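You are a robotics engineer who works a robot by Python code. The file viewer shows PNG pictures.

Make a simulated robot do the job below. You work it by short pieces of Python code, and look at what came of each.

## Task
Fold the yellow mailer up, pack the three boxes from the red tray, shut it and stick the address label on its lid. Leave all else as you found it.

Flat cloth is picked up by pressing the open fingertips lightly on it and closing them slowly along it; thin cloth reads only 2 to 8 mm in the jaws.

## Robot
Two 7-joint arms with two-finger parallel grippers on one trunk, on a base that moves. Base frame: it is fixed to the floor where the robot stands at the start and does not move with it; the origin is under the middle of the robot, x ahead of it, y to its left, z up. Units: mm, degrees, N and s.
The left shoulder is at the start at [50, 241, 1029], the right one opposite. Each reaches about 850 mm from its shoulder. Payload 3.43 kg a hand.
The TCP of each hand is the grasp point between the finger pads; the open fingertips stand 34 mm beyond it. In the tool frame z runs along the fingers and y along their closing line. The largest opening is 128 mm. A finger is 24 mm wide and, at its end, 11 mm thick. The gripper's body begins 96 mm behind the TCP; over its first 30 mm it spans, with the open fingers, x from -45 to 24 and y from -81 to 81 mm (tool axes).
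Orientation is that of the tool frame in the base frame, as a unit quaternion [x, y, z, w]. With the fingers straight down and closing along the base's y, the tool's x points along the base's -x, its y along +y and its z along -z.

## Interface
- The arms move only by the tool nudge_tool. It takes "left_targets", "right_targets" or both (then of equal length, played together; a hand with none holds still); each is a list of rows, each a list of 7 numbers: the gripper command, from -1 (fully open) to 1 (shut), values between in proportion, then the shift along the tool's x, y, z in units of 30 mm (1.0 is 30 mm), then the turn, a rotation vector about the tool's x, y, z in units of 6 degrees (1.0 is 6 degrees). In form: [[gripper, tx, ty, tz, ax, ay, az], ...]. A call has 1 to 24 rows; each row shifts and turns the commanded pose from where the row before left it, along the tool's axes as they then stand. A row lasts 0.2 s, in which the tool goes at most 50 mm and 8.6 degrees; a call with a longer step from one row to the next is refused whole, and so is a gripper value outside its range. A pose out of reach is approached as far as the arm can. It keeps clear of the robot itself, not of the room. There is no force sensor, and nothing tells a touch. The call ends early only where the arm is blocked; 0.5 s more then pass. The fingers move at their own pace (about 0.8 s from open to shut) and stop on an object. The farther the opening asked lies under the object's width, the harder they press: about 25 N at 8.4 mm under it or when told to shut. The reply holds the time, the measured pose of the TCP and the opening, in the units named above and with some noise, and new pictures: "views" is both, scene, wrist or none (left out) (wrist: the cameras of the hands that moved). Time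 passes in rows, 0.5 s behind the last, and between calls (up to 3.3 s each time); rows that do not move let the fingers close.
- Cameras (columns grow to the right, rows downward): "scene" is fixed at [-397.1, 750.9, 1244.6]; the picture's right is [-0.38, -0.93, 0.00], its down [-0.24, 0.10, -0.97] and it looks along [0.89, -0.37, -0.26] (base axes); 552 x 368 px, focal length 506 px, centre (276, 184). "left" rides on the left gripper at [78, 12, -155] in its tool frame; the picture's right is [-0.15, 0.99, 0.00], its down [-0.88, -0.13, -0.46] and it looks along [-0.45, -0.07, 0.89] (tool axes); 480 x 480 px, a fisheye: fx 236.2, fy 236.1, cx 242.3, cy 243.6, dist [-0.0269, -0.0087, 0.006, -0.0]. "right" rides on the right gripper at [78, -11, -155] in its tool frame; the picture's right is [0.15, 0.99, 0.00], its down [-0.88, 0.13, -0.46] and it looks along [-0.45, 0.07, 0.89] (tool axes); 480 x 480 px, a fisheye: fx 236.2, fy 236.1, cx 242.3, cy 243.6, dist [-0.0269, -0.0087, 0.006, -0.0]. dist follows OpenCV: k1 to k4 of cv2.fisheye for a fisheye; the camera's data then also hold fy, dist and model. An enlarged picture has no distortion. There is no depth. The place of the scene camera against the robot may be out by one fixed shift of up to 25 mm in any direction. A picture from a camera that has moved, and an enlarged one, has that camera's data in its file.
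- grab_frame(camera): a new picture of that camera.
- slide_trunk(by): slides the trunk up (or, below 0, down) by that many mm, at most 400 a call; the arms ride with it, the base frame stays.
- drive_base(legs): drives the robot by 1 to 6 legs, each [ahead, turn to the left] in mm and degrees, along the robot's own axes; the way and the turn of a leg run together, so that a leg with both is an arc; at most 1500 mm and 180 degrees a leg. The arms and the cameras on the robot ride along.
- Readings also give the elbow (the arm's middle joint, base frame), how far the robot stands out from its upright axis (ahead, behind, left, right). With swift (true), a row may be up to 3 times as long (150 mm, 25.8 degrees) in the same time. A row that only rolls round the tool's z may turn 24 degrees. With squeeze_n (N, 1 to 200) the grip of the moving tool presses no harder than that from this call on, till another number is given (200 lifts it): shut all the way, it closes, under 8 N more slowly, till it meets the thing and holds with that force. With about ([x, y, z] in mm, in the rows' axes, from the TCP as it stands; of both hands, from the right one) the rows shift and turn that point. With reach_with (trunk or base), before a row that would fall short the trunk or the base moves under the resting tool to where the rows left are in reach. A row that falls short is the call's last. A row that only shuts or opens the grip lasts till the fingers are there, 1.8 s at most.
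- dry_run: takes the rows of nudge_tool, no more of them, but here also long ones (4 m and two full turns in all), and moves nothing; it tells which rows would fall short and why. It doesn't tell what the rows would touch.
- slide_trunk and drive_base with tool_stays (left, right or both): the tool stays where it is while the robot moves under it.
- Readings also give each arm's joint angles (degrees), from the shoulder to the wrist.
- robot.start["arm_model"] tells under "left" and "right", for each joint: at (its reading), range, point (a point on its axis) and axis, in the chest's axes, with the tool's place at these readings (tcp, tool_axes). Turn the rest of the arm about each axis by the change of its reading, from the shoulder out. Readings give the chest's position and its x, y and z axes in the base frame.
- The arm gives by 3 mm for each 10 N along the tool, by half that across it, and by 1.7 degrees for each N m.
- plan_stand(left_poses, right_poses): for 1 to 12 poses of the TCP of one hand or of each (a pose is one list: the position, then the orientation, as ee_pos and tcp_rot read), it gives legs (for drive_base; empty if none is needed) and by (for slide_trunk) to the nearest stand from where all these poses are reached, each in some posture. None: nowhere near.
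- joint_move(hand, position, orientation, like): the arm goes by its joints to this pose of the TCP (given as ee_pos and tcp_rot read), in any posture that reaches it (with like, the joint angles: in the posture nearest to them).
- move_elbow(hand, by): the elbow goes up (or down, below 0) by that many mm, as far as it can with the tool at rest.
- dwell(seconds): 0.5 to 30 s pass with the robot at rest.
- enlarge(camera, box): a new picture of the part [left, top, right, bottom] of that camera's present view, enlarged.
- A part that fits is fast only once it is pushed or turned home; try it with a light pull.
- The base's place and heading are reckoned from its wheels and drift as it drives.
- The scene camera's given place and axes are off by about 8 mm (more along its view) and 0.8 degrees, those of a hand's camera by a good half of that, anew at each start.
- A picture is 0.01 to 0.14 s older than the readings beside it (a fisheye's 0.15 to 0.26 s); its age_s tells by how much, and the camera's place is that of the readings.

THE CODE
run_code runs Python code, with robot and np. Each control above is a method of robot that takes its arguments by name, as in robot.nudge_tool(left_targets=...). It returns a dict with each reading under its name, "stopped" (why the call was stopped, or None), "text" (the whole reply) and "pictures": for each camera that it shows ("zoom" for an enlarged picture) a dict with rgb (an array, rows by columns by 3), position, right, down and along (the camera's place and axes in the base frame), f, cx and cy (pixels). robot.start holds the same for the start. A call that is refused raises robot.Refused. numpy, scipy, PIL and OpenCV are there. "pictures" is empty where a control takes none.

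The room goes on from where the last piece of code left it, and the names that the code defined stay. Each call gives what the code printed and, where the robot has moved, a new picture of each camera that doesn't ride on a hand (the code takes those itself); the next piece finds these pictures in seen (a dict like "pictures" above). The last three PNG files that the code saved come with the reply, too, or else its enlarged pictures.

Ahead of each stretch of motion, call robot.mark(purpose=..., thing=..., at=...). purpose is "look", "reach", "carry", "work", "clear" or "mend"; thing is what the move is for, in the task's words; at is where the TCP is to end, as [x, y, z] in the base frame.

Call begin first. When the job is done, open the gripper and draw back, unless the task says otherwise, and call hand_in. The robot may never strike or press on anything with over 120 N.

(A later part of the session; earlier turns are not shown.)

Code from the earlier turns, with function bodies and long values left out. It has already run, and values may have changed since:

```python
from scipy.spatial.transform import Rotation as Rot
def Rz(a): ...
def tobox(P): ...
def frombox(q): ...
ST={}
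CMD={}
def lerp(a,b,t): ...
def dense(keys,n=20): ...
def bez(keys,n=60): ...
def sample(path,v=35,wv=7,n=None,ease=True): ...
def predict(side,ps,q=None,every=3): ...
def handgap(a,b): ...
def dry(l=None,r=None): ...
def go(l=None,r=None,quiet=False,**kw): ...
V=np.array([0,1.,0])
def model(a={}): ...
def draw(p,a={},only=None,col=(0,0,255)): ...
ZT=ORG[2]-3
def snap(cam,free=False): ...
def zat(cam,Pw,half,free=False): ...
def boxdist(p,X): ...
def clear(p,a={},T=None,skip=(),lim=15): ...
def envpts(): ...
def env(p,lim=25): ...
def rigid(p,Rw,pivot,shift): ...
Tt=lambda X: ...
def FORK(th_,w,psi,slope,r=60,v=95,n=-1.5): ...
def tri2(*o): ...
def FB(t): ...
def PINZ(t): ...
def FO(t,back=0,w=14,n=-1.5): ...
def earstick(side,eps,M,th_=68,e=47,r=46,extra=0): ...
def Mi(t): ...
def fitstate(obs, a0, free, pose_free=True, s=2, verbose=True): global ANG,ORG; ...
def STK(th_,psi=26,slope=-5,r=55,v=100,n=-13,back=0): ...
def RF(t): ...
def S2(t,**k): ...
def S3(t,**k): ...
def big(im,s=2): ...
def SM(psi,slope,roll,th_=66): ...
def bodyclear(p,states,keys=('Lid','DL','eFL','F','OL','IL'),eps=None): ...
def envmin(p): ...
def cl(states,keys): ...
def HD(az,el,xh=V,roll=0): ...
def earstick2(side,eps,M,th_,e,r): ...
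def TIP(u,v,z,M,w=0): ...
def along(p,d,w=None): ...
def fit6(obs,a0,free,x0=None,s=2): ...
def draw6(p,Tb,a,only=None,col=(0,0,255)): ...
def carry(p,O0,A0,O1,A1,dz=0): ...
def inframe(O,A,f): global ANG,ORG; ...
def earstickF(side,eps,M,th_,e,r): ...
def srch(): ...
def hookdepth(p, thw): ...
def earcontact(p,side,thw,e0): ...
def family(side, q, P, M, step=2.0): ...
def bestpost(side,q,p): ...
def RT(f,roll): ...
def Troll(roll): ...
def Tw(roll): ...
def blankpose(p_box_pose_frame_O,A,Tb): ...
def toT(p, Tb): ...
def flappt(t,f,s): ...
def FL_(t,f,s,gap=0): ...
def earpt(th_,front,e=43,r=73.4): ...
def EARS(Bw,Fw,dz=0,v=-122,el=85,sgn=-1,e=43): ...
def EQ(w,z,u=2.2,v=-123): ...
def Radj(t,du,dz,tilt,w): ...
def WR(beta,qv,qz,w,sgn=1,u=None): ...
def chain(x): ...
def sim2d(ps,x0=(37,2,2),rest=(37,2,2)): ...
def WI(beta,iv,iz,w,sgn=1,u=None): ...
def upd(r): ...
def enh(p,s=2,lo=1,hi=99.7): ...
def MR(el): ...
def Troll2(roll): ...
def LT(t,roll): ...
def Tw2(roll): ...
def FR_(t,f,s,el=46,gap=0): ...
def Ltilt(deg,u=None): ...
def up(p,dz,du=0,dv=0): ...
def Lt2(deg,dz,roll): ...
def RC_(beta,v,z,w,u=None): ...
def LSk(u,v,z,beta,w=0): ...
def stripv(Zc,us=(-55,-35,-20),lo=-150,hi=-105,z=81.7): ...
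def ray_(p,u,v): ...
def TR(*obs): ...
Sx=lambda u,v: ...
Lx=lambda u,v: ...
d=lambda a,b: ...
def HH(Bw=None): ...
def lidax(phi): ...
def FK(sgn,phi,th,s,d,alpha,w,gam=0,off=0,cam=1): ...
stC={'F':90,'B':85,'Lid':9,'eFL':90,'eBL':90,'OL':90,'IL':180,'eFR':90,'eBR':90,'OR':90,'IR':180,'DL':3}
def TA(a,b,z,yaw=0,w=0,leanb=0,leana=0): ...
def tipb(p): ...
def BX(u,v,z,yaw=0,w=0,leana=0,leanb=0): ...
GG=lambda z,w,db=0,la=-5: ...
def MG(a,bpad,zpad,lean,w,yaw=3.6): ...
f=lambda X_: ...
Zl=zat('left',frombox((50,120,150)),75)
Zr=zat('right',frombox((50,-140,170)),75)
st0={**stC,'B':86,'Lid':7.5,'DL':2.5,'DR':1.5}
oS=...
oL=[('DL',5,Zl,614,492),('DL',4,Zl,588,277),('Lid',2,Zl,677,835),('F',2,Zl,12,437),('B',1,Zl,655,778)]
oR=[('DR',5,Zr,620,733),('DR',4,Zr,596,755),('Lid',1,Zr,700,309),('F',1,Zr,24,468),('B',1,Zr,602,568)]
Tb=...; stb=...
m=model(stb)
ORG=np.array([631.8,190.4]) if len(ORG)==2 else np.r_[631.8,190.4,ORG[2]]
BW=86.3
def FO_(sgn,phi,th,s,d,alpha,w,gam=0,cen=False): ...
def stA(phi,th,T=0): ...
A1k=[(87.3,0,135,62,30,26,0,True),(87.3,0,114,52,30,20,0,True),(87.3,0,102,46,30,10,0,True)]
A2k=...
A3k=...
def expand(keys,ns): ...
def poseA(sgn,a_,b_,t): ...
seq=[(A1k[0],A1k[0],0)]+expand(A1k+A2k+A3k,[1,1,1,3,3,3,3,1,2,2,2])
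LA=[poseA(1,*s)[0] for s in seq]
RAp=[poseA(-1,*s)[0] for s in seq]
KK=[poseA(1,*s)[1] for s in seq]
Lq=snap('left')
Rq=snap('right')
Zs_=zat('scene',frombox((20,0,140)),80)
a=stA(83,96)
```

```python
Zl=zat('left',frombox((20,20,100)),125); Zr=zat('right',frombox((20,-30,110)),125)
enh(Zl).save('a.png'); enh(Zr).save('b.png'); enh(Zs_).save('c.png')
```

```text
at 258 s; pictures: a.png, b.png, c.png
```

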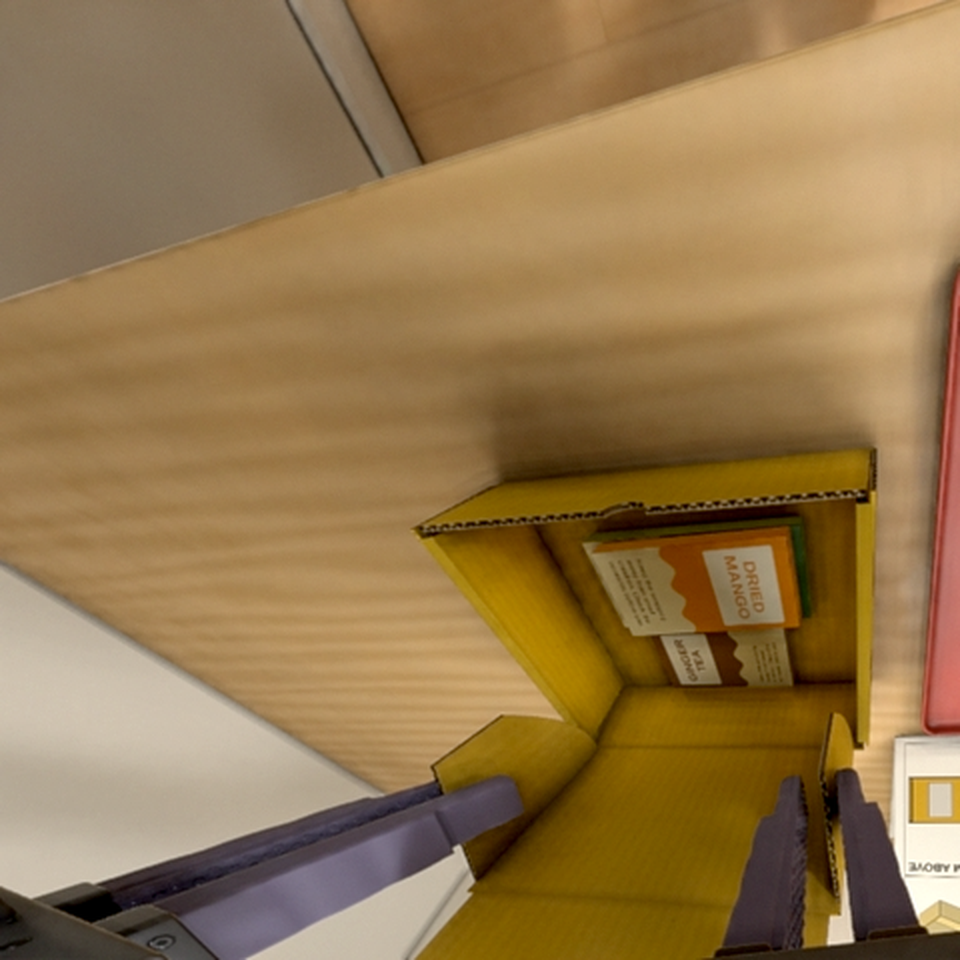

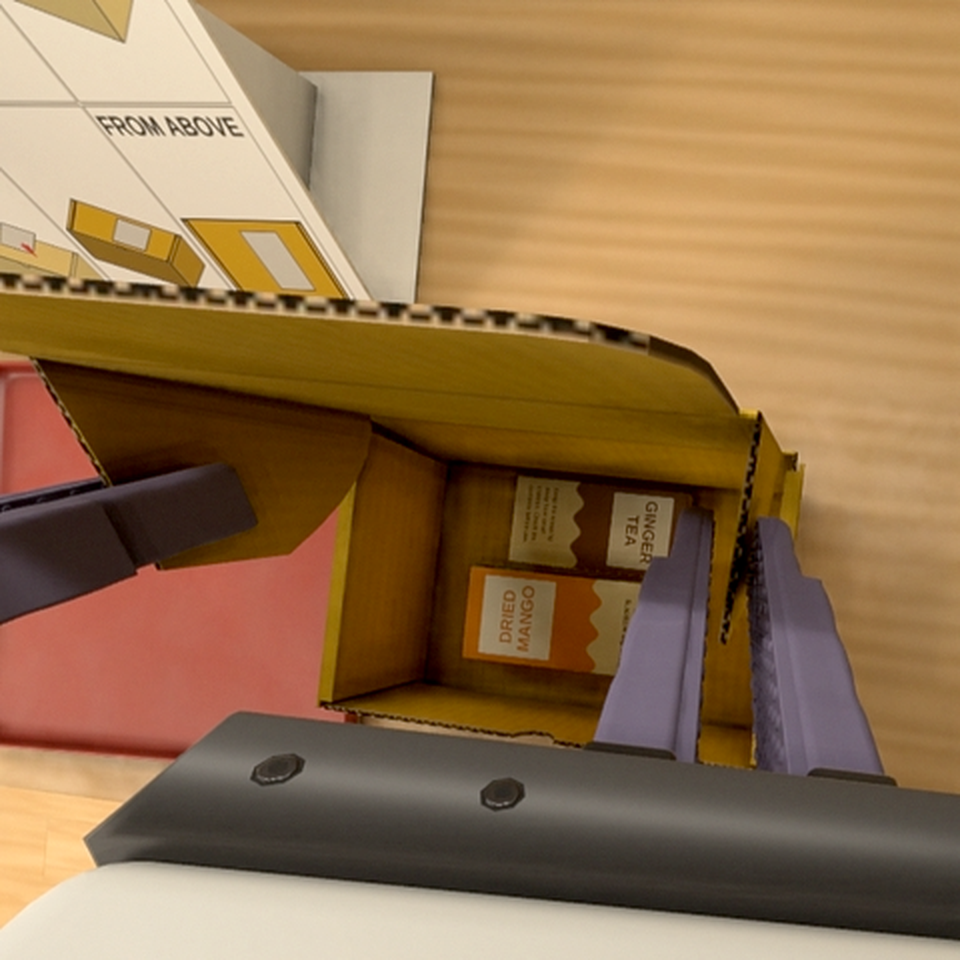

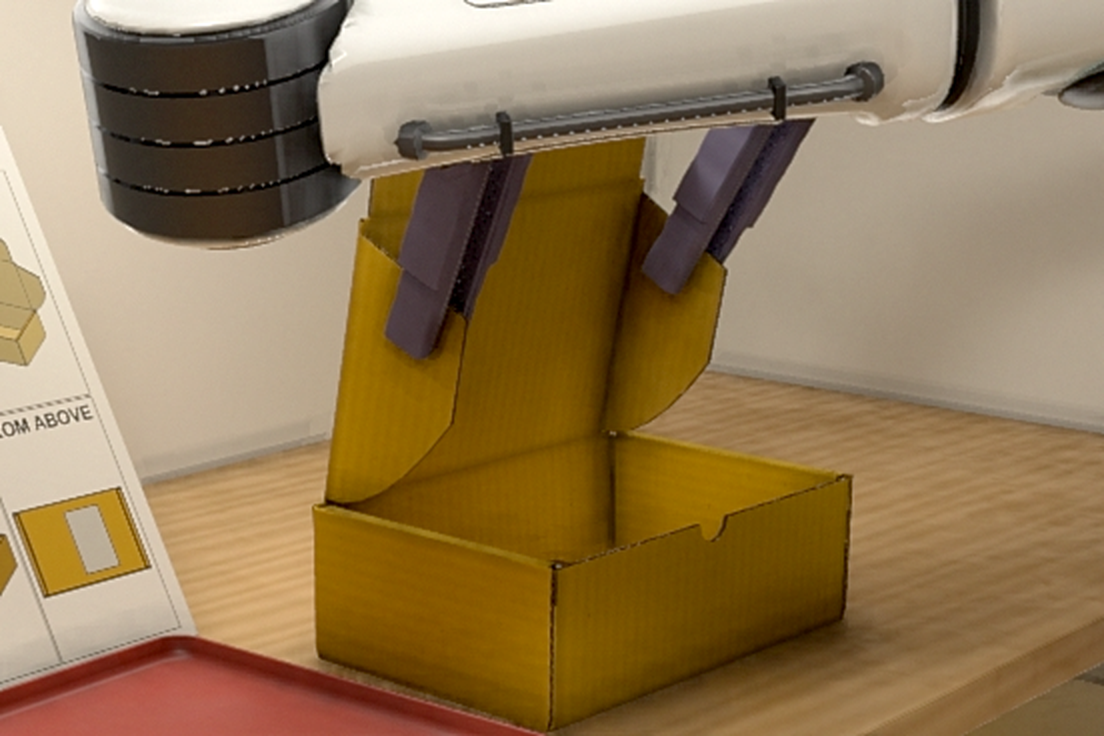

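```python
oS=[('Lid',2,Zs_,361,220),('Lid',1,Zs_,643,179),('DL',5,Zs_,467,319),('DL',4,Zs_,453,423),('DR',5,Zs_,727,268),('DR',4,Zs_,711,362),('F',2,Zs_,559,568),('F',1,Zs_,848,478),('F',3,Zs_,554,726),('F',0,Zs_,840,618),('base',2,Zs_,319,654)]
oL=[('DR',5,Zl,432,767),('DR',4,Zl,501,716),('Lid',1,Zl,469,888),('Lid',2,Zl,840,914),('F',2,Zl,868,494),('F',1,Zl,421,531),('F',0,Zl,503,484),('DL',4,Zl,834,714)]
oR=[('DR',5,Zr,725,642),('Lid',1,Zr,761,413),('F',2,Zr,324,707),('DL',5,Zr,158,568),('DL',4,Zr,292,553),('DL',6,Zr,32,360)]
Tb,stb,xb=fit6(oS+oL+oR,stA(81,96),['B','Lid','DL','DR']); print(np.round(tobox(np.r_[xb[:2],ZT+xb[2]]),1),'phi',180-stb['B']-stb['Lid'])
```

```text
x [623.9 190.6   1.1  23.4   0.2   0.2] ab [645. -94.   0.] {'F': 90, 'B': 84.6, 'Lid': 16.1, 'eFL': 90, 'eBL': 90, 'OL': 90, 'IL': 180, 'eFR': 90, 'eBR': 90, 'OR': 90, 'IR': 180, 'DL': 97.1, 'DR': 94.8, 'T': 0} 
 res [-0.2  0.3 -1.1  0.3 -0.1  0.2 -1.1  0.3 -1.   0.5 -2.2  0.2 -1.2 -0.7 -1.9 -1.3 -0.2  1.1 -1.3 -0.1 -0.5  0.1 -2.  -1.1  0.2 -1.1 -0.7  1.6 -0.7 -0.  -1.6
 -0.9 -1.4 -0.6  0.8  0.1 -1.9 -0.8 -0.1 -0.4 -0.9 -0.2 -0.4  0.3  1.3  1.2 -3.1  0.9  0.8 -3.2]
[-7.2  3.4  1.1] phi 79.30000000000001
at 258 s; pictures: none, as the robot has not moved
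```

```python
ORG=np.array([623.9,190.6]) if len(ORG)==2 else np.r_[623.9,190.6,ORG[2]]; ANG=23.4; BW=86.
def lidco(X_,phi):
    es,n=lidax(phi); D_=X_-HH(); return np.round([D_@es,D_@n,X_[1]],1)
for s_ in ('left','right'): print(s_,lidco(tobox(CMD[s_][0]+CMD[s_][1][:,2]*34),79.5))
def FO2(sgn,phi,th,s,d,alpha,w,gam):
    # the outer pad's tip edge lies on the flap's outer face at (s,d)
    p=FK(sgn,phi,th,s,d,alpha,w,gam,-1.5,cam=sgn)
    y=p[1][:,1]; out=Rz(ANG)@V*sgn
    return (p[0]-y*np.sign(y@out)*w/2,p[1],p[2])
ks=[(79.5,96,101,38,15,13,10),(72,96,101,38.5,9,14,13),(62,96,101,39,2,18,22),(52,96,101,40,-2,24,34),(43,95,101,41,-2,29,45)]
KK=[[x+(y-x)*t for x,y in zip(a_,b_)] for a_,b_,t in expand(ks,[2,2,2,3])]
LA=[FO2(1,*k) for k in KK]; RAp=[FO2(-1,*k) for k in KK]
print(tipb(CMD['left']),tipb(FO2(1,*ks[0])),tipb(CMD['right']),tipb(FO2(-1,*ks[0])))
for l_,r_,k in zip(LA,RAp,KK):
    a=stA(k[0],k[1]); print(np.round(k[:2]),tipb(l_),clear(l_,a,lim=8),clear(r_,a,lim=8),round(handgap(l_,r_)))
predict('left',LA,every=2); predict('right',RAp,every=2)
```

```text
left [101.9  38.4  96.7]
right [ 101.5   36.3 -102.9]
[ 25.6  96.7 172.5] [ 26.4 101.1 172.8] [  27.7 -102.9  172.5] [  26.4 -101.1  172.8]
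[76. 96.] [ 20.1 100.9 169.2] ['DL/f+ 2'] ['DR/f+ 2'] 83
[72. 96.] [ 14.1 100.7 165.1] ['DL/f+ 2'] ['DR/f+ 2'] 91
[67. 96.] [  6.4  99.8 159.6] ['DL/f+ 2'] ['DR/f+ 2'] 114
[62. 96.] [ -0.8  99.1 153.5] ['DL/f+ 2'] ['DR/f+ 2'] 137
[57. 96.] [ -8.   98.1 147.2] ['DL/f+ 2'] ['DR/f+ 2'] 156
[52. 96.] [-14.8  97.4 140.4] ['DL/f+ 2'] ['DR/f+ 2'] 155
[49. 96.] [-18.9  97.4 135.9] ['DL/f+ 2'] ['DR/f+ 2'] 155
[46. 95.] [-22.8  97.5 131.1] ['DL/f+ 2'] ['DR/f+ 2'] 156
[43. 95.] [-26.5  97.7 126.1] ['DL/f+ 2'] ['DR/f+ 2'] 158
left 0 [ 67  70 -55 136  71 -87  76] err 0 elbow ab [ 465.  335. 1185.] wrist [ 548.   58. 1264.]
left 2 [ 61  80 -54 141  70 -72  74] err 0 elbow ab [ 418.  364. 1198.] wrist [ 527.   88. 1242.]
left 4 [ 52  96 -60 144  67 -41  67] err 2 elbow ab [ 348.  388. 1240.] wrist [ 506.  136. 1199.]
left 6 [ 47 105 -72 143  59 -14  60] err 0 elbow ab [ 315.  390. 1267.] wrist [ 489.  173. 1150.]
left 8 [ 42 105 -79 138  52   5  54] err 0 elbow ab [ 315.  389. 1271.] wrist [ 482.  200. 1108.]
right 0 [  81   16  -73  109 -118   90   80] err 0 elbow ab [ 460. -517. 1180.] wrist [ 539. -240. 1264.]
right 2 [  76   22  -72  116 -122   84   80] err 0 elbow ab [ 440. -547. 1158.] wrist [ 516. -268. 1242.]
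right 4 [  67   32  -71  125 -128   69   76] err 0 elbow ab [ 396. -589. 1123.] wrist [ 489. -313. 1199.]
right 6 [  58   41  -72  129 -134   51   68] err 0 elbow ab [ 346. -619. 1098.] wrist [ 471. -351. 1150.]
right 8 [  52   47  -73  128 -137   35   60] err 0 elbow ab [ 311. -636. 1089.] wrist [ 463. -377. 1108.]
at 258 s; pictures: none, as the robot has not moved
```

```python
ks=[(79.5,96,101,38,15,13,10),(72,96,101,38.5,8,14,14),(62,96,101,39,-1,19,24),(52,96,101,40,-12,25,36),(43,95,101,41,-24,29,45)]
KK=[[x+(y-x)*t for x,y in zip(a_,b_)] for a_,b_,t in expand(ks,[2,2,2,3])]
LA=[up(FO2(1,*k),0,0,-3.5) for k in KK]; RAp=[up(FO2(-1,*k),0,0,-1.3) for k in KK]
bad=[c for l_,r_,k in zip(LA,RAp,KK) for c in clear(l_,stA(k[0],k[1]),skip=('DL',),lim=6)+clear(r_,stA(k[0],k[1]),skip=('DR',),lim=6)]
print(bad); predict('left',LA,every=2); predict('right',RAp,every=4)
assert not bad
robot.mark(purpose='work',thing='lid of the yellow mailer',at=[float(x) for x in LA[-1][0]])
go(LA[:4],RAp[:4])
Zl=zat('left',frombox((30,90,100)),70); Zr=zat('right',frombox((30,-100,100)),70); Zs_=zat('scene',frombox((20,0,130)),70)
enh(Zl).save('a.png'); enh(Zr).save('b.png'); enh(Zs_).save('c.png')
```

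```text
['Lid/f-thick 6', 'T/f-thick 3', 'Lid/f-thick 6', 'T/f-thick 5']
left 0 [ 67  69 -55 135  72 -87  76] err 0 elbow ab [ 467.  334. 1184.] wrist [ 550.   57. 1265.]
left 2 [ 61  80 -54 139  74 -71  72] err 0 elbow ab [ 418.  364. 1198.] wrist [ 536.   91. 1244.]
left 4 [ 53  94 -58 139  81 -44  58] err 0 elbow ab [ 357.  386. 1234.] wrist [ 529.  141. 1209.]
left 6 [ 50 100 -64 135 102 -29  33] err 0 elbow ab [ 335.  389. 1250.] wrist [ 535.  178. 1175.]
left 8 [ 52 100 -71 130 124 -27   8] err 0 elbow ab [ 333.  390. 1248.] wrist [ 546.  201. 1151.]
right 0 [  81   16  -72  108 -118   90   79] err 0 elbow ab [ 459. -520. 1179.] wrist [ 541. -243. 1265.]
right 4 [  67   32  -68  120 -118   69   71] err 0 elbow ab [ 396. -589. 1122.] wrist [ 514. -326. 1209.]
right 8 [  56   41  -64  117 -102   50   49] err 0 elbow ab [ 344. -619. 1093.] wrist [ 526. -387. 1151.]
Traceback (most recent call last):
  File "code234", line 7, in <module>
    assert not bad
           ^^^^^^^
AssertionError
at 258 s; pictures: none, as the robot has not moved
```

```python
ks=[(79.5,96,101,38,15,13,10),(72,96,101,38.5,8,14,14),(62,96,101,39,-1,19,24),(52,96,101,40,-9,25,36),(43,95,101,41,-15,29,45)]
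KK=[[x+(y-x)*t for x,y in zip(a_,b_)] for a_,b_,t in expand(ks,[2,2,2,3])]
LA=[up(FO2(1,*k),0,0,-3.5) for k in KK]; RAp=[up(FO2(-1,*k),0,0,-1.3) for k in KK]
bad=[c for l_,r_,k in zip(LA,RAp,KK) for c in clear(l_,stA(k[0],k[1]),skip=('DL',),lim=9)+clear(r_,stA(k[0],k[1]),skip=('DR',),lim=9)]
print(bad); predict('left',LA,every=4); predict('right',RAp,every=4)
robot.mark(purpose='work',thing='lid of the yellow mailer',at=[float(x) for x in LA[-1][0]])
go(LA[:4],RAp[:4])
Zl=zat('left',frombox((30,90,100)),70); Zr=zat('right',frombox((30,-100,100)),70); Zs_=zat('scene',frombox((20,0,130)),70)
enh(Zl).save('a.png'); enh(Zr).save('b.png'); enh(Zs_).save('c.png')
```

```text
[]
left 0 [ 67  69 -55 135  72 -87  76] err 0 elbow ab [ 467.  334. 1184.] wrist [ 550.   57. 1265.]
left 4 [ 53  95 -58 140  79 -42  60] err 0 elbow ab [ 353.  387. 1236.] wrist [ 524.  141. 1206.]
left 8 [ 53 103 -78 135 122 -17   0] err 0 elbow ab [ 319.  391. 1254.] wrist [ 518.  199. 1136.]
right 0 [  81   16  -72  108 -118   90   79] err 0 elbow ab [ 459. -520. 1179.] wrist [ 541. -243. 1265.]
right 4 [  66   33  -68  122 -120   68   71] err 0 elbow ab [ 394. -590. 1121.] wrist [ 508. -326. 1206.]
right 8 [  54   44  -67  123 -114   44   52] err 0 elbow ab [ 328. -627. 1090.] wrist [ 499. -383. 1136.]
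left tcp box [-16.33 109.82 180.67] off [-0.14  0.72 -0.4 ] rot off [ 0.05 -0.22  0.05] w 19.4 q [ 56  88 -55 140  75 -57  68] elbow ab [ 385.  377. 1216.]
right tcp box [ -15.91 -114.06  183.77] off [ 0.29 -0.16  2.7 ] rot off [-0.14 -0.01 -0.28] w 19.4 q [  72   27  -69  119 -120   77   76] elbow ab [ 415. -568. 1142.]
t 259.3 chest [227.9, -48.2, 1222.2]
at 259 s; pictures: scene, a.png, b.png, c.png
```

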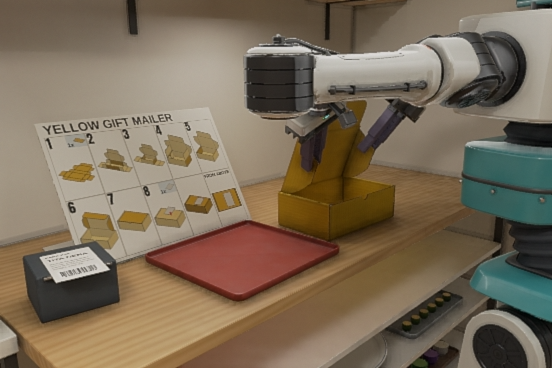

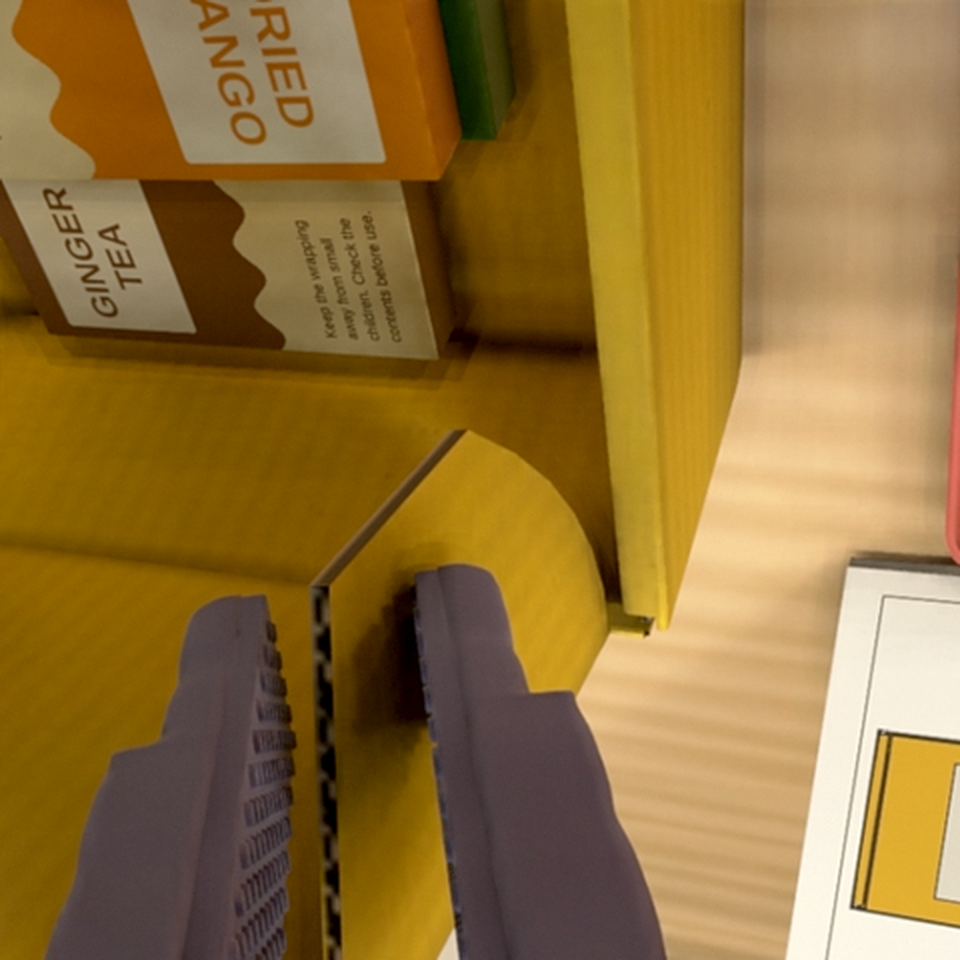

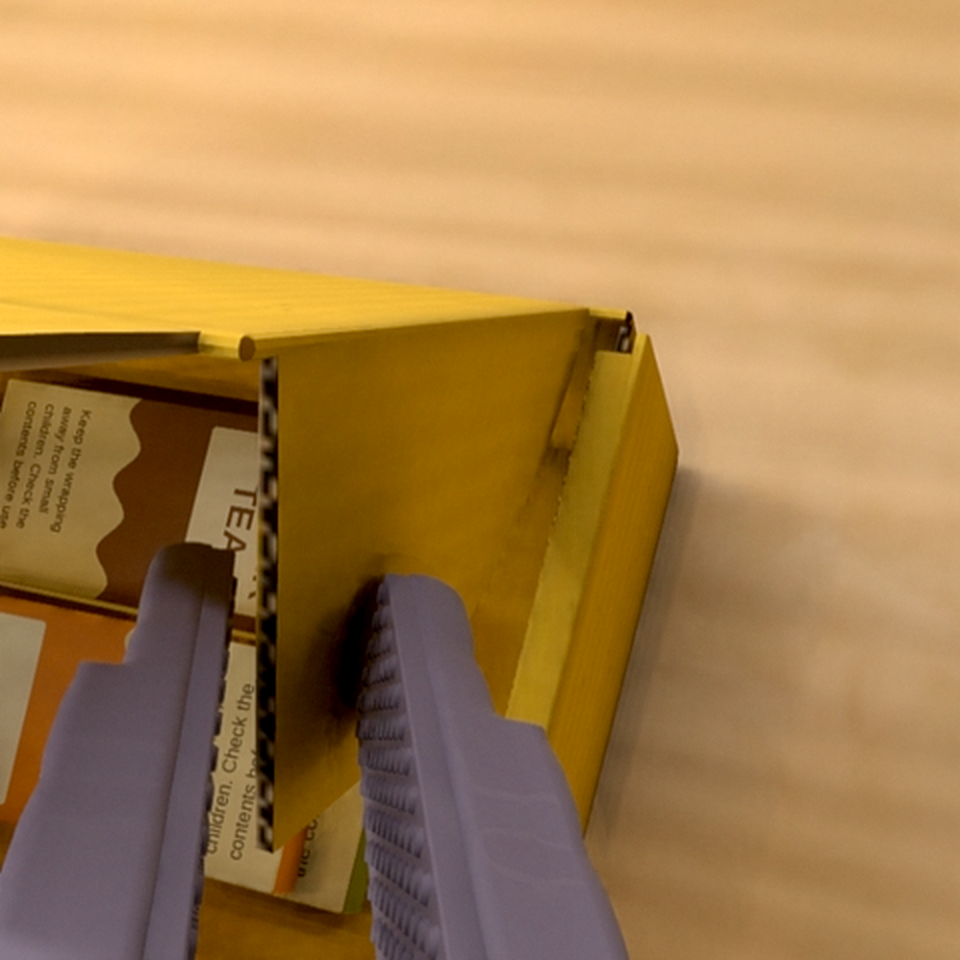

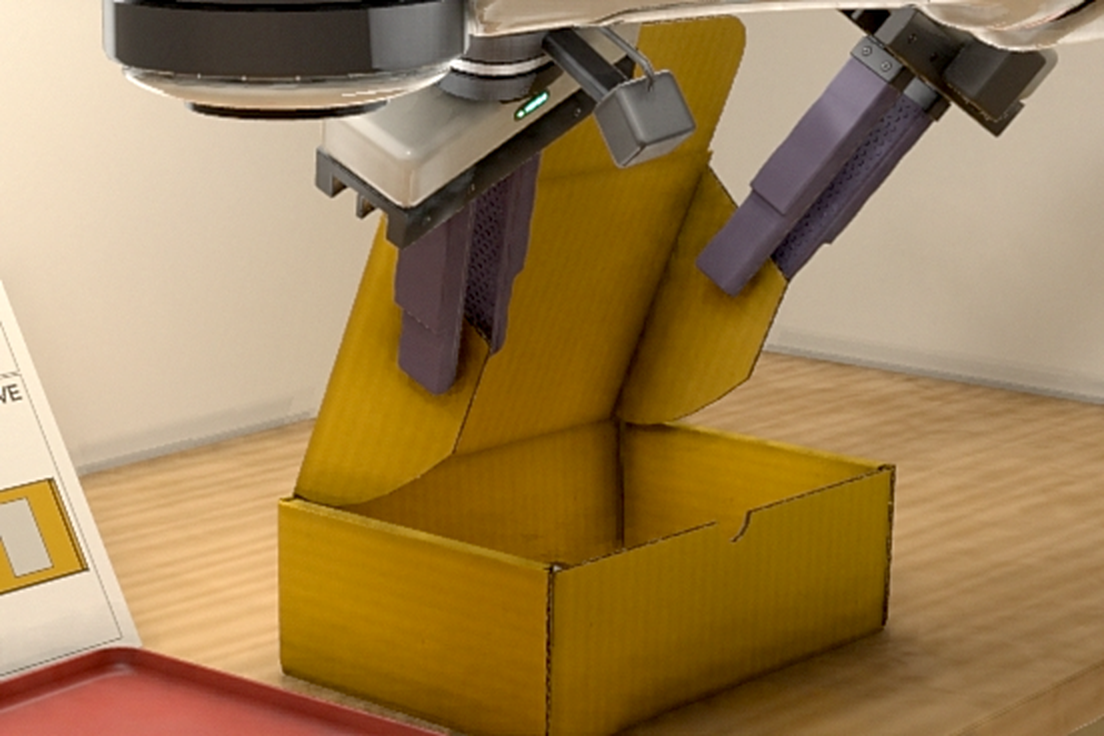

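```python
go([up(p,0,0,d_) for p,d_ in zip(LA[4:],(1,2,3,3,3))],RAp[4:])
Zl=zat('left',frombox((0,60,120)),110); Zr=zat('right',frombox((0,-70,120)),110); Zs_=zat('scene',frombox((0,0,130)),70)
enh(Zl).save('a.png'); enh(Zr).save('b.png'); enh(Zs_).save('c.png')
```

```text
left tcp box [-37.18 122.33 145.47] off [ 1.71  0.39 -0.94] rot off [-0.19  0.07  0.08] w 29.4 q [ 56 103 -80 134 123 -18  -1] elbow ab [ 316.  391. 1250.]
right tcp box [ -37.99 -123.03  149.17] off [0.9  0.7  2.76] rot off [ 0.   -0.16  0.15] w 29.1 q [  54   44  -66  123 -113   45   51] elbow ab [ 328. -625. 1084.]
t 261.4 chest [227.6, -47.4, 1216.8]
at 262 s; pictures: scene, a.png, b.png, c.png
```

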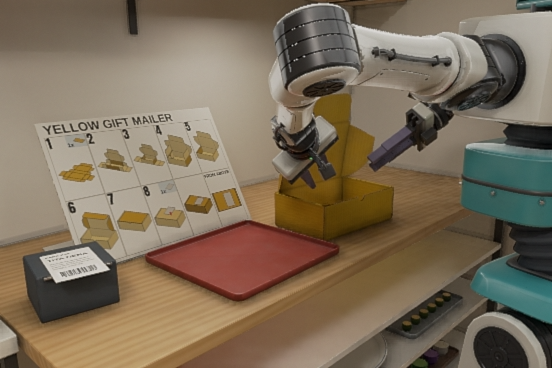

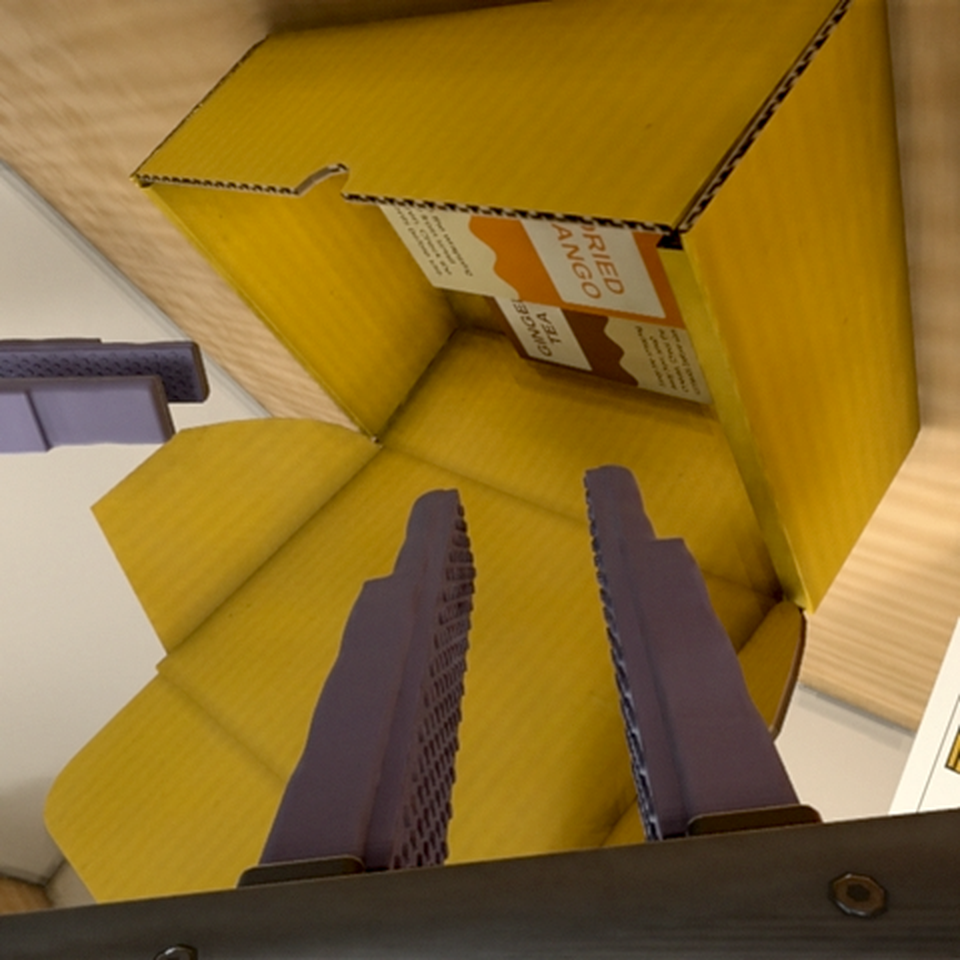

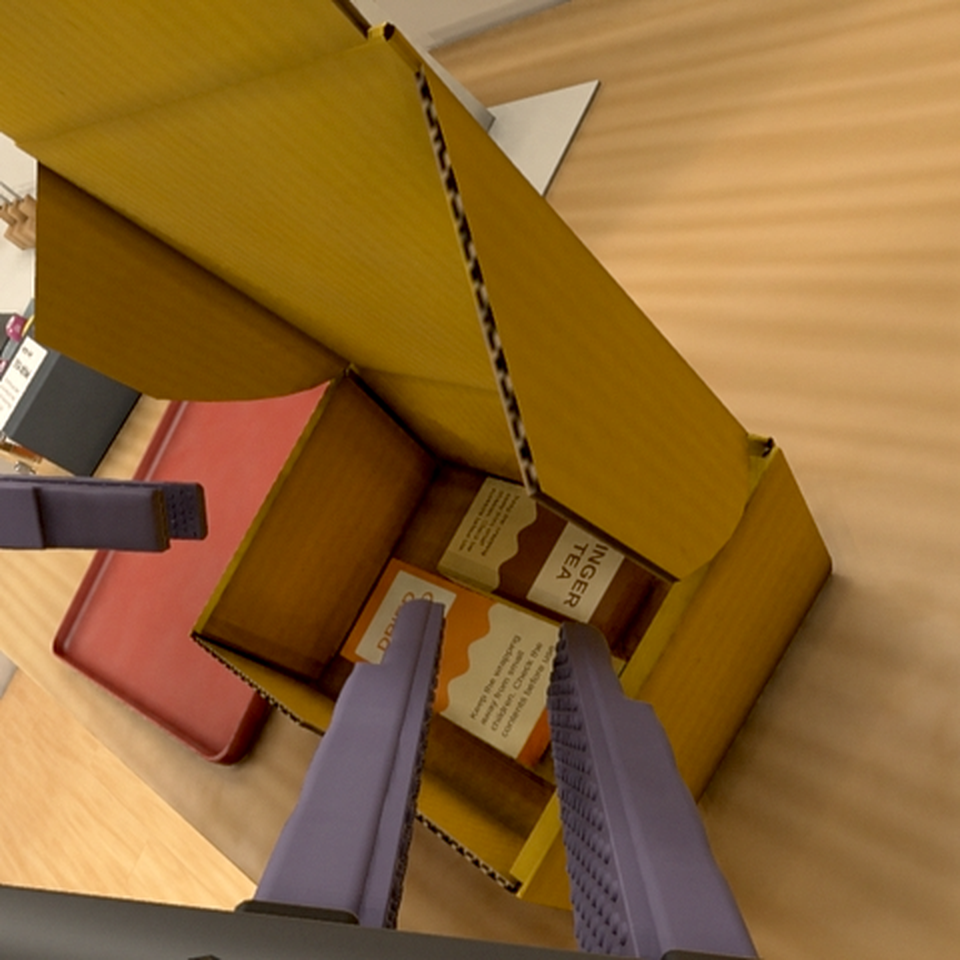

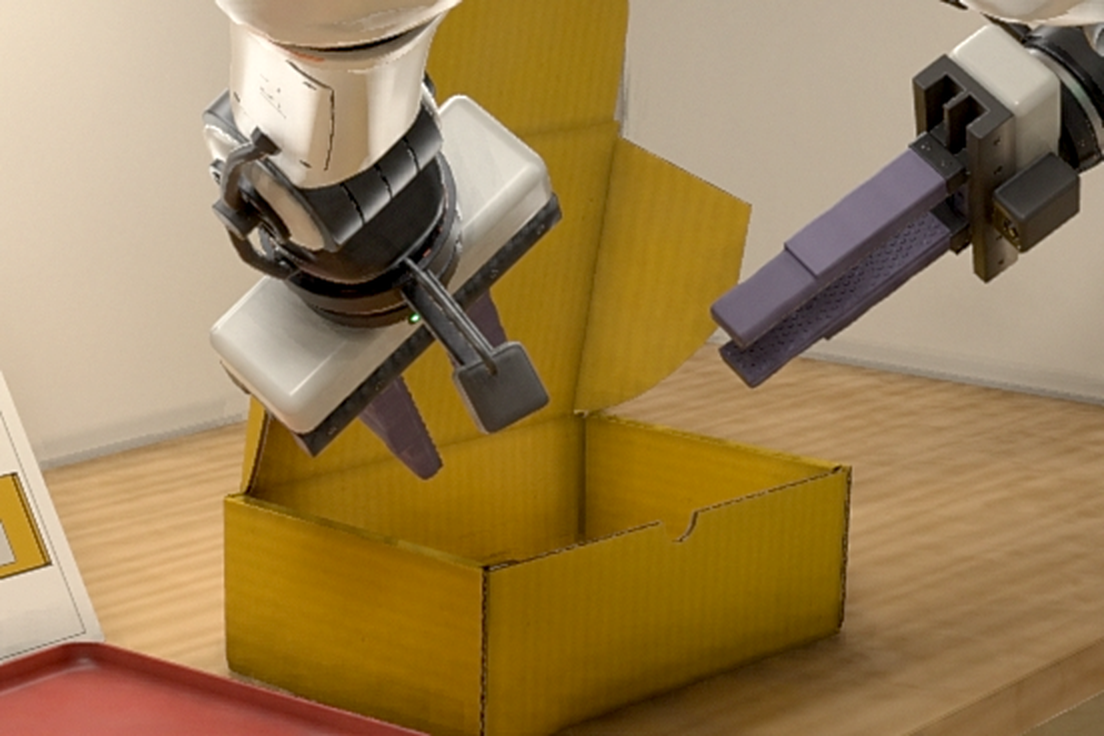

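```python
oS=[('Lid',1,Zs_,619,122),('DR',5,Zs_,751,206),('DR',4,Zs_,735,305),('F',2,Zs_,489,569),('F',1,Zs_,847,469),('F',3,Zs_,486,742),('F',0,Zs_,838,630),('base',2,Zs_,230,667),('B',1,Zs_,578,411)]
oS=[o for o in oS if o[4]<736]
oL=[('DR',5,Zl,92,508),('DR',4,Zl,176,432),('Lid',1,Zl,157,668),('F',2,Zl,676,233),('F',1,Zl,137,179),('F',0,Zl,265,41),('B',1,Zl,376,440)]
oR=[('DR',5,Zr,533,493),('DR',4,Zr,675,579),('Lid',1,Zr,386,32),('F',2,Zr,198,637),('F',1,Zr,517,887),('DL',5,Zr,37,340),('DL',4,Zr,148,396),('DL',6,Zr,38,162),('B',1,Zr,768,441),('B',2,Zr,349,368)]
Tb,stb,xb=fit6(oS+oL+oR,stA(80,58),['B','Lid','DL','DR']); print(np.round(tobox(np.r_[xb[:2],ZT+xb[2]]),1),'phi',180-stb['B']-stb['Lid'])
```

```text
x [618.6 196.8   1.4  20.6   0.   -0.2] ab [643. -86.   0.] {'F': 90, 'B': 87.5, 'Lid': 12.0, 'eFL': 90, 'eBL': 90, 'OL': 90, 'IL': 180, 'eFR': 90, 'eBR': 90, 'OR': 90, 'IR': 180, 'DL': 50.3, 'DR': 54.6, 'T': 0} 
 res [-0.2 -1.   1.1 -1.5 -0.1  1.7  0.2  0.4 -1.1 -1.7 -0.4 -0.3  0.4 -1.   2.9 -0.6 -1.8  0.9  2.1 -0.5  0.7 -0.2 -0.5 -0.3  1.   0.7  3.5 -1.1 -0.1  1.5 -0.2
 -0.7  0.1  0.4  0.3  0.6 -1.6  1.  -1.1  0.4 -1.9 -1.1  4.5  0.9  2.2  0.9  0.4  0.4 -0.6 -0.8]
[-2.4  7.8  1.4] phi 80.5
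at 262 s; pictures: none, as the robot has not moved
```

```python
ORG=np.array([618.6,196.8]) if len(ORG)==2 else np.r_[618.6,196.8,ORG[2]]; ANG=20.6; BW=87.5
SY={s:float(np.sign(CMD[n][1][:,1]@(Rz(ANG)@V*s))) for s,n in((1,'left'),(-1,'right'))}; print(SY)
def fingers(p):
    # tip corners (box frame) of the +y and -y finger
    out={}
    for sg in (1,-1):
        out[sg]=np.array([tobox(p[0]+p[1]@np.array([x,sg*(p[2]/2+t),z])) for x in (-10.8,10.8) for t,z in ((0,33.5),(8.5,33),(10.5,30),(0,20),(0,5))])
    return out
def CS(sgn,phi,hu,dv_,dd,ds0=None,sB=116,gapB=0.,vA=108.,hv=0.70):
    es,n=lidax(phi); vv=V*sgn
    h=np.array([hu,sgn*hv,np.sqrt(1-hu**2-hv**2)])
    ds=-(dd*(h@n)+dv_*(h@vv))/(h@es); D_=ds*es+dd*n+dv_*vv; w=np.linalg.norm(D_); c=D_/w
    y=SY[sgn]*c; z=-h; M_=np.array([np.cross(y,z),y,z]).T
    Pc=HH()+sB*es+100*vv+D_/2
    p=TIP(*Pc,M_,w); F_=fingers(p); A_f=F_[SY[sgn]]; B_f=F_[-SY[sgn]]
    sh=vv*(vA-(A_f@vv).min())
    Bs=B_f+sh; m=(Bs@vv)<112; dB=((Bs[m]-HH())@n).max() if m.any() else ((Bs-HH())@n).max()
    sh=sh+n*(-1.5-gapB-dB)
    return TIP(*(Pc+sh),M_,w)
def info(sgn,p,phi):
    F_=fingers(p); es,n=lidax(phi); A_f=F_[SY[sgn]]; B_f=F_[-SY[sgn]]
    a=A_f[np.argmin(A_f[:,1]*sgn)]; b=B_f[np.argmin(B_f[:,1]*sgn)]; m=B_f[:,1]*sgn<112
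    bc=B_f[m][np.argmax((B_f[m]-HH())@n)] if m.any() else b
    return 'A',lidco(a,phi).tolist(),'Bin',lidco(b,phi).tolist(),'Bc',lidco(bc,phi).tolist(),'w',round(p[2],1),'Azmin',round(A_f[:,2].min())
for phi,hu in ((80,-0.05),(70,-0.1),(55,-0.2),(42,-0.28)):
    p=CS(1,phi,hu,20,36); print(phi,info(1,p,phi),np.round(np.degrees(np.linalg.norm(Rot.from_matrix(CMD['left'][1].T@p[1]).as_rotvec()))))
```

```text
{1: 1.0, -1: 1.0}
80 ('A', [106.9, 34.5, 108.0], 'Bin', [126.3, -8.5, 84.5], 'Bc', [122.9, -1.5, 88.0], 'w', 44.2, 'Azmin', 164) 70.0
70 ('A', [111.0, 34.5, 108.0], 'Bin', [126.2, -8.7, 84.4], 'Bc', [123.4, -1.5, 88.0], 'w', 43.0, 'Azmin', 158) 65.0
55 ('A', [115.5, 34.5, 108.0], 'Bin', [126.0, -8.9, 84.3], 'Bc', [124.0, -1.5, 88.0], 'w', 42.0, 'Azmin', 142) 57.0
42 ('A', [119.6, 34.5, 108.0], 'Bin', [125.8, -9.0, 84.3], 'Bc', [124.5, -1.5, 88.0], 'w', 41.5, 'Azmin', 123) 50.0
at 262 s; pictures: none, as the robot has not moved
```

```python
def CS2(sgn,phi,**kw): return CS(sgn,phi,np.interp(phi,[42,55,70,80],[-0.28,-0.2,-0.1,-0.05]),17,36,sB=106,**kw)
def outw(p,sgn,d,w=None,du=0,dz=0): q=up(p,dz,du,sgn*d); return (q[0],q[1],p[2] if w is None else w)
def mixpose(a_,b_,t,tip,w):
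    M_=lerp(a_,b_,t)[1]; return (frombox(tip)-M_[:,2]*34,M_,w)
PA={}
for sgn,side in ((1,'left'),(-1,'right')):
    e=CS2(sgn,80.5,gapB=7); c=CMD[side]; e1=outw(e,sgn,62,52,du=2,dz=6)
    t1=tipb(e1)
    ks=[c,mixpose(c,e1,0.3,(-22,sgn*145,148),34),mixpose(c,e1,0.75,(12,sgn*178,178),46),e1]
    ap=sample(bez(ks) if False else dense(ks),n=9)
    inn=[outw(e,sgn,44,48),outw(e,sgn,28,45),outw(CS2(sgn,80,gapB=5),sgn,14),outw(CS2(sgn,79,gapB=2),sgn,4),CS2(sgn,77)]
    dn=[CS2(sgn,f_) for f_ in (72,66,60,54,48.5,44,42)]
    PA[sgn]=(ap,inn,dn)
    for p in ap: print(tipb(p),clear(p,{**stA(80.5,52)},lim=12),{k:round(v) for k,v in envmin(p).items() if v<60})
    q=predict(side,ap+inn+dn,every=4)
    print([ {k:round(v) for k,v in envmin(p).items() if v<60} for p in inn])
    print([clear(p,stA(f_,96),lim=8) for p,f_ in zip(dn,(72,66,60,54,48.5,44,42))][::3])
print(dry(sum(PA[1],[]),sum(PA[-1],[])))
```

```text
[-25.4 102.1 132.4] [] {}
[-23.4 126.7 141.2] [] {}
[-19.4 147.5 150.1] [] {}
[ -9.5 157.2 158.5] ['DL/f- 1'] {}
[  0.4 166.8 167.3] ['DL/f- -4'] {}
[ 10.2 176.3 176.3] ['DL/f- 9'] {}
[ 33.  173.6 179.9] [] {}
[ 52.4 169.5 181.8] [] {}
[ 61.5 167.5 182.8] [] {}
left 0 [ 56 105 -77 133 125 -23   4] err 0 elbow ab [ 308.  392. 1253.] wrist [ 525.  213. 1148.]
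left 4 [ 55  98 -59 113 131 -57  41] err 0 elbow ab [ 337.  390. 1242.] wrist [ 610.  265. 1217.]
left 8 [ 61  75 -51  87 124 -83  72] err 0 elbow ab [ 438.  354. 1182.] wrist [ 720.  265. 1234.]
left 12 [ 60  74 -52  97 121 -76  80] err 0 elbow ab [ 444.  349. 1176.] wrist [ 705.  208. 1227.]
left 16 [ 52  86 -52 112 123 -60  72] err 0 elbow ab [ 391.  377. 1203.] wrist [ 641.  209. 1209.]
left 20 [ 47  97 -58 123 126 -41  58] err 0 elbow ab [ 348.  388. 1238.] wrist [ 585.  214. 1176.]
[{}, {}, {}, {}, {}]
[['Lid/f- 2', 'DL/f+ 2'], ['Lid/f- 2', 'DL/f+ 2'], ['Lid/f- 2', 'DL/f+ 2']]
[ -18.1 -116.9  132.4] [] {}
[ -20.3 -133.1  141.3] [] {}
[ -19.4 -147.5  150.1] [] {}
[  -9.4 -157.2  158.6] ['DR/f- 2'] {}
[   0.4 -166.8  167.3] ['DR/f- -4'] {}
[  10.2 -176.2  176.3] ['DR/f- 9'] {}
[  33.  -173.6  179.9] [] {}
[  52.5 -169.5  181.8] [] {}
[  61.5 -167.5  182.8] [] {}
right 0 [  55   45  -65  123 -110   47   55] err 0 elbow ab [ 328. -629. 1090.] wrist [ 501. -390. 1147.]
right 4 [ 65  44 -59 111 -87  65  79] err 0 elbow ab [ 351. -630. 1125.] wrist [ 559. -433. 1215.]
right 8 [ 73  31 -60  83 -75  77  93] err 0 elbow ab [ 410. -584. 1146.] wrist [ 662. -446. 1234.]
right 12 [ 73  26 -63  86 -80  73  99] err 0 elbow ab [ 427. -562. 1141.] wrist [ 656. -387. 1227.]
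right 16 [ 69  33 -64 103 -89  64 103] err 0 elbow ab [ 397. -591. 1126.] wrist [ 592. -378. 1209.]
right 20 [  63   39  -66  116 -102   55  106] err 0 elbow ab [ 367. -611. 1109.] wrist [ 537. -373. 1176.]
[{}, {}, {}, {}, {}]
[['Lid/f- 2', 'DR/f+ 2'], ['Lid/f- 2', 'DR/f+ 2'], ['Lid/f- 2', 'DR/f+ 2']]
dry: 21 rows; every row is in reach | hand gap 171
None
at 262 s; pictures: scene
```

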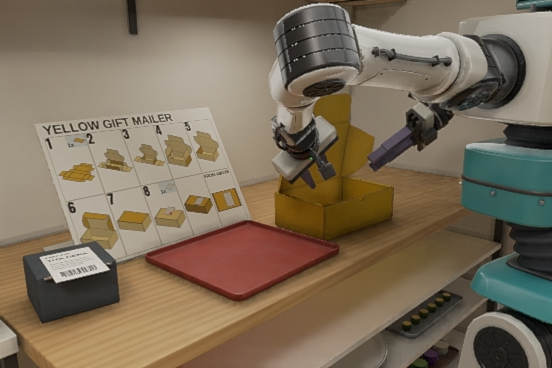

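```python
for sgn,side in ((1,'left'),(-1,'right')):
    e=CS2(sgn,80.5,gapB=7); c=CMD[side]; e1=outw(e,sgn,62,52,du=2,dz=6)
    ks=[c,mixpose(c,e1,0.45,(-32,sgn*152,152),32),mixpose(c,e1,0.8,(-6,sgn*184,182),38),mixpose(c,e1,0.97,(30,sgn*183,190),46),e1]
    ap=sample(dense(ks),n=10)
    PA[sgn]=(ap,)+PA[sgn][1:]
    print([c_ for a_,b_ in zip([c]+ap[:-1],ap) for t in (0.5,1) for c_ in clear(lerp(a_,b_,t),{**stA(80.5,52)},lim=12)])
    q=predict(side,ap,every=2)
```

```text
['DL/f- 11', 'DL/f- 6', 'DL/f- 8']
left 0 [ 56 104 -77 134 124 -22   5] err 0 elbow ab [ 309.  392. 1253.] wrist [ 523.  209. 1146.]
left 2 [ 56 107 -70 128 130 -37  20] err 0 elbow ab [ 300.  391. 1262.] wrist [ 545.  237. 1180.]
left 4 [ 54 104 -61 119 133 -52  36] err 0 elbow ab [ 314.  391. 1258.] wrist [ 581.  262. 1210.]
left 6 [ 53  95 -53 106 133 -69  55] err 0 elbow ab [ 351.  388. 1235.] wrist [ 633.  283. 1236.]
left 8 [ 57  78 -47  90 125 -83  71] err 0 elbow ab [ 423.  362. 1186.] wrist [ 706.  273. 1238.]
left 9 [ 59  75 -48  87 123 -84  72] err 0 elbow ab [ 438.  353. 1178.] wrist [ 720.  265. 1234.]
['DR/f- 11', 'DR/f- 5', 'DR/f- 8']
right 0 [  55   44  -65  123 -111   47   56] err 0 elbow ab [ 329. -628. 1089.] wrist [ 500. -387. 1146.]
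right 2 [  58   46  -61  122 -101   55   69] err 0 elbow ab [ 329. -636. 1104.] wrist [ 507. -405. 1177.]
right 4 [ 62  46 -58 117 -90  63  80] err 0 elbow ab [ 337. -637. 1120.] wrist [ 532. -426. 1207.]
right 6 [ 67  43 -57 106 -79  72  90] err 0 elbow ab [ 355. -631. 1135.] wrist [ 574. -452. 1234.]
right 8 [ 72  33 -59  87 -75  77  94] err 0 elbow ab [ 399. -596. 1144.] wrist [ 646. -451. 1238.]
right 9 [ 73  31 -60  83 -76  78  93] err 0 elbow ab [ 410. -584. 1145.] wrist [ 662. -446. 1234.]
at 262 s; pictures: none, as the robot has not moved
```

```python
robot.mark(purpose='mend',thing='dust flaps of the yellow mailer',at=[float(x) for x in PA[1][1][-1][0]])
go(PA[1][0]+PA[1][1],PA[-1][0]+PA[-1][1])
Zl=zat('left',frombox((40,90,140)),90); Zr=zat('right',frombox((40,-100,140)),90); Zs_=zat('scene',frombox((20,0,130)),70)
enh(Zl).save('a.png'); enh(Zr).save('b.png'); enh(Zs_).save('c.png')
```

```text
Traceback (most recent call last):
  File "code241", line 3, in <module>
    go(PA[1][0]+PA[1][1],PA[-1][0]+PA[-1][1])
    ~~^^^^^^^^^^^^^^^^^^^^^^^^^^^^^^^^^^^^^^^
Refused: row 2 steps farther than a row can; nothing moved
at 262 s; pictures: scene
```

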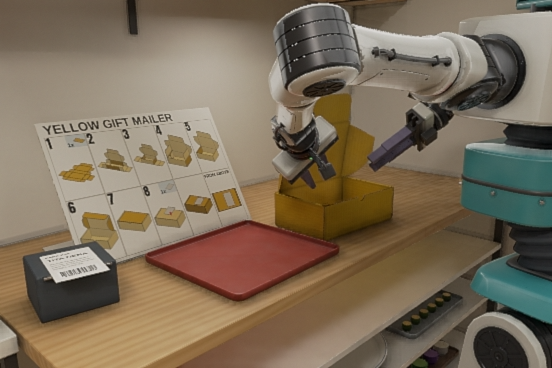

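```python
for s_ in ('left','right'): print(np.round(CMD[s_][0]-np.array(ST[s_+'_ee_pos']),1)); assert np.linalg.norm(CMD[s_][0]-np.array(ST[s_+'_ee_pos']))<5
def steps(side,ps):
    q=[CMD[side]]+ps; return max(np.linalg.norm(a[0]-b[0]) for a,b in zip(q,q[1:])),max(np.degrees(np.linalg.norm(Rot.from_matrix(a[1].T@b[1]).as_rotvec())) for a,b in zip(q,q[1:]))
for sgn,side in ((1,'left'),(-1,'right')):
    e=CS2(sgn,80.5,gapB=7); c=CMD[side]; e1=outw(e,sgn,62,52,du=2,dz=6)
    ks=[c,mixpose(c,e1,0.45,(-32,sgn*152,152),32),mixpose(c,e1,0.8,(-7,sgn*186,184),38),mixpose(c,e1,0.97,(30,sgn*184,191),46),e1]
    PA[sgn]=(sample(dense(ks),n=12),)+PA[sgn][1:]; print(steps(side,PA[sgn][0]+PA[sgn][1]))
robot.mark(purpose='mend',thing='dust flaps of the yellow mailer',at=[float(x) for x in PA[1][1][-1][0]])
go(PA[1][0]+PA[1][1],PA[-1][0]+PA[-1][1])
Zl=zat('left',frombox((40,90,140)),90); Zr=zat('right',frombox((40,-100,140)),90); Zs_=zat('scene',frombox((20,0,130)),70)
enh(Zl).save('a.png'); enh(Zr).save('b.png'); enh(Zs_).save('c.png')
```

```text
[-1.4 -1.   0.9]
[-0.5 -1.  -2.8]
(np.float64(26.043785188220436), np.float64(7.4423462764408335))
(np.float64(26.20759346640361), np.float64(7.671391088604741))
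left tcp box [ 44.43 129.87 201.47] off [0.22 0.6  2.91] rot off [0.02 0.07 0.02] w 42.0 q [ 57  74 -48  99 120 -75  80] elbow ab [ 438.  350. 1176.]
right tcp box [  43.5  -128.42  200.97] off [-0.72  0.86  2.41] rot off [-0.31 -0.15  0.03] w 42.7 q [ 73  26 -63  88 -81  72 101] elbow ab [ 426. -563. 1145.]
t 265.5 chest [226.7, -48.3, 1218.7]
at 265 s; pictures: scene, a.png, b.png, c.png
```

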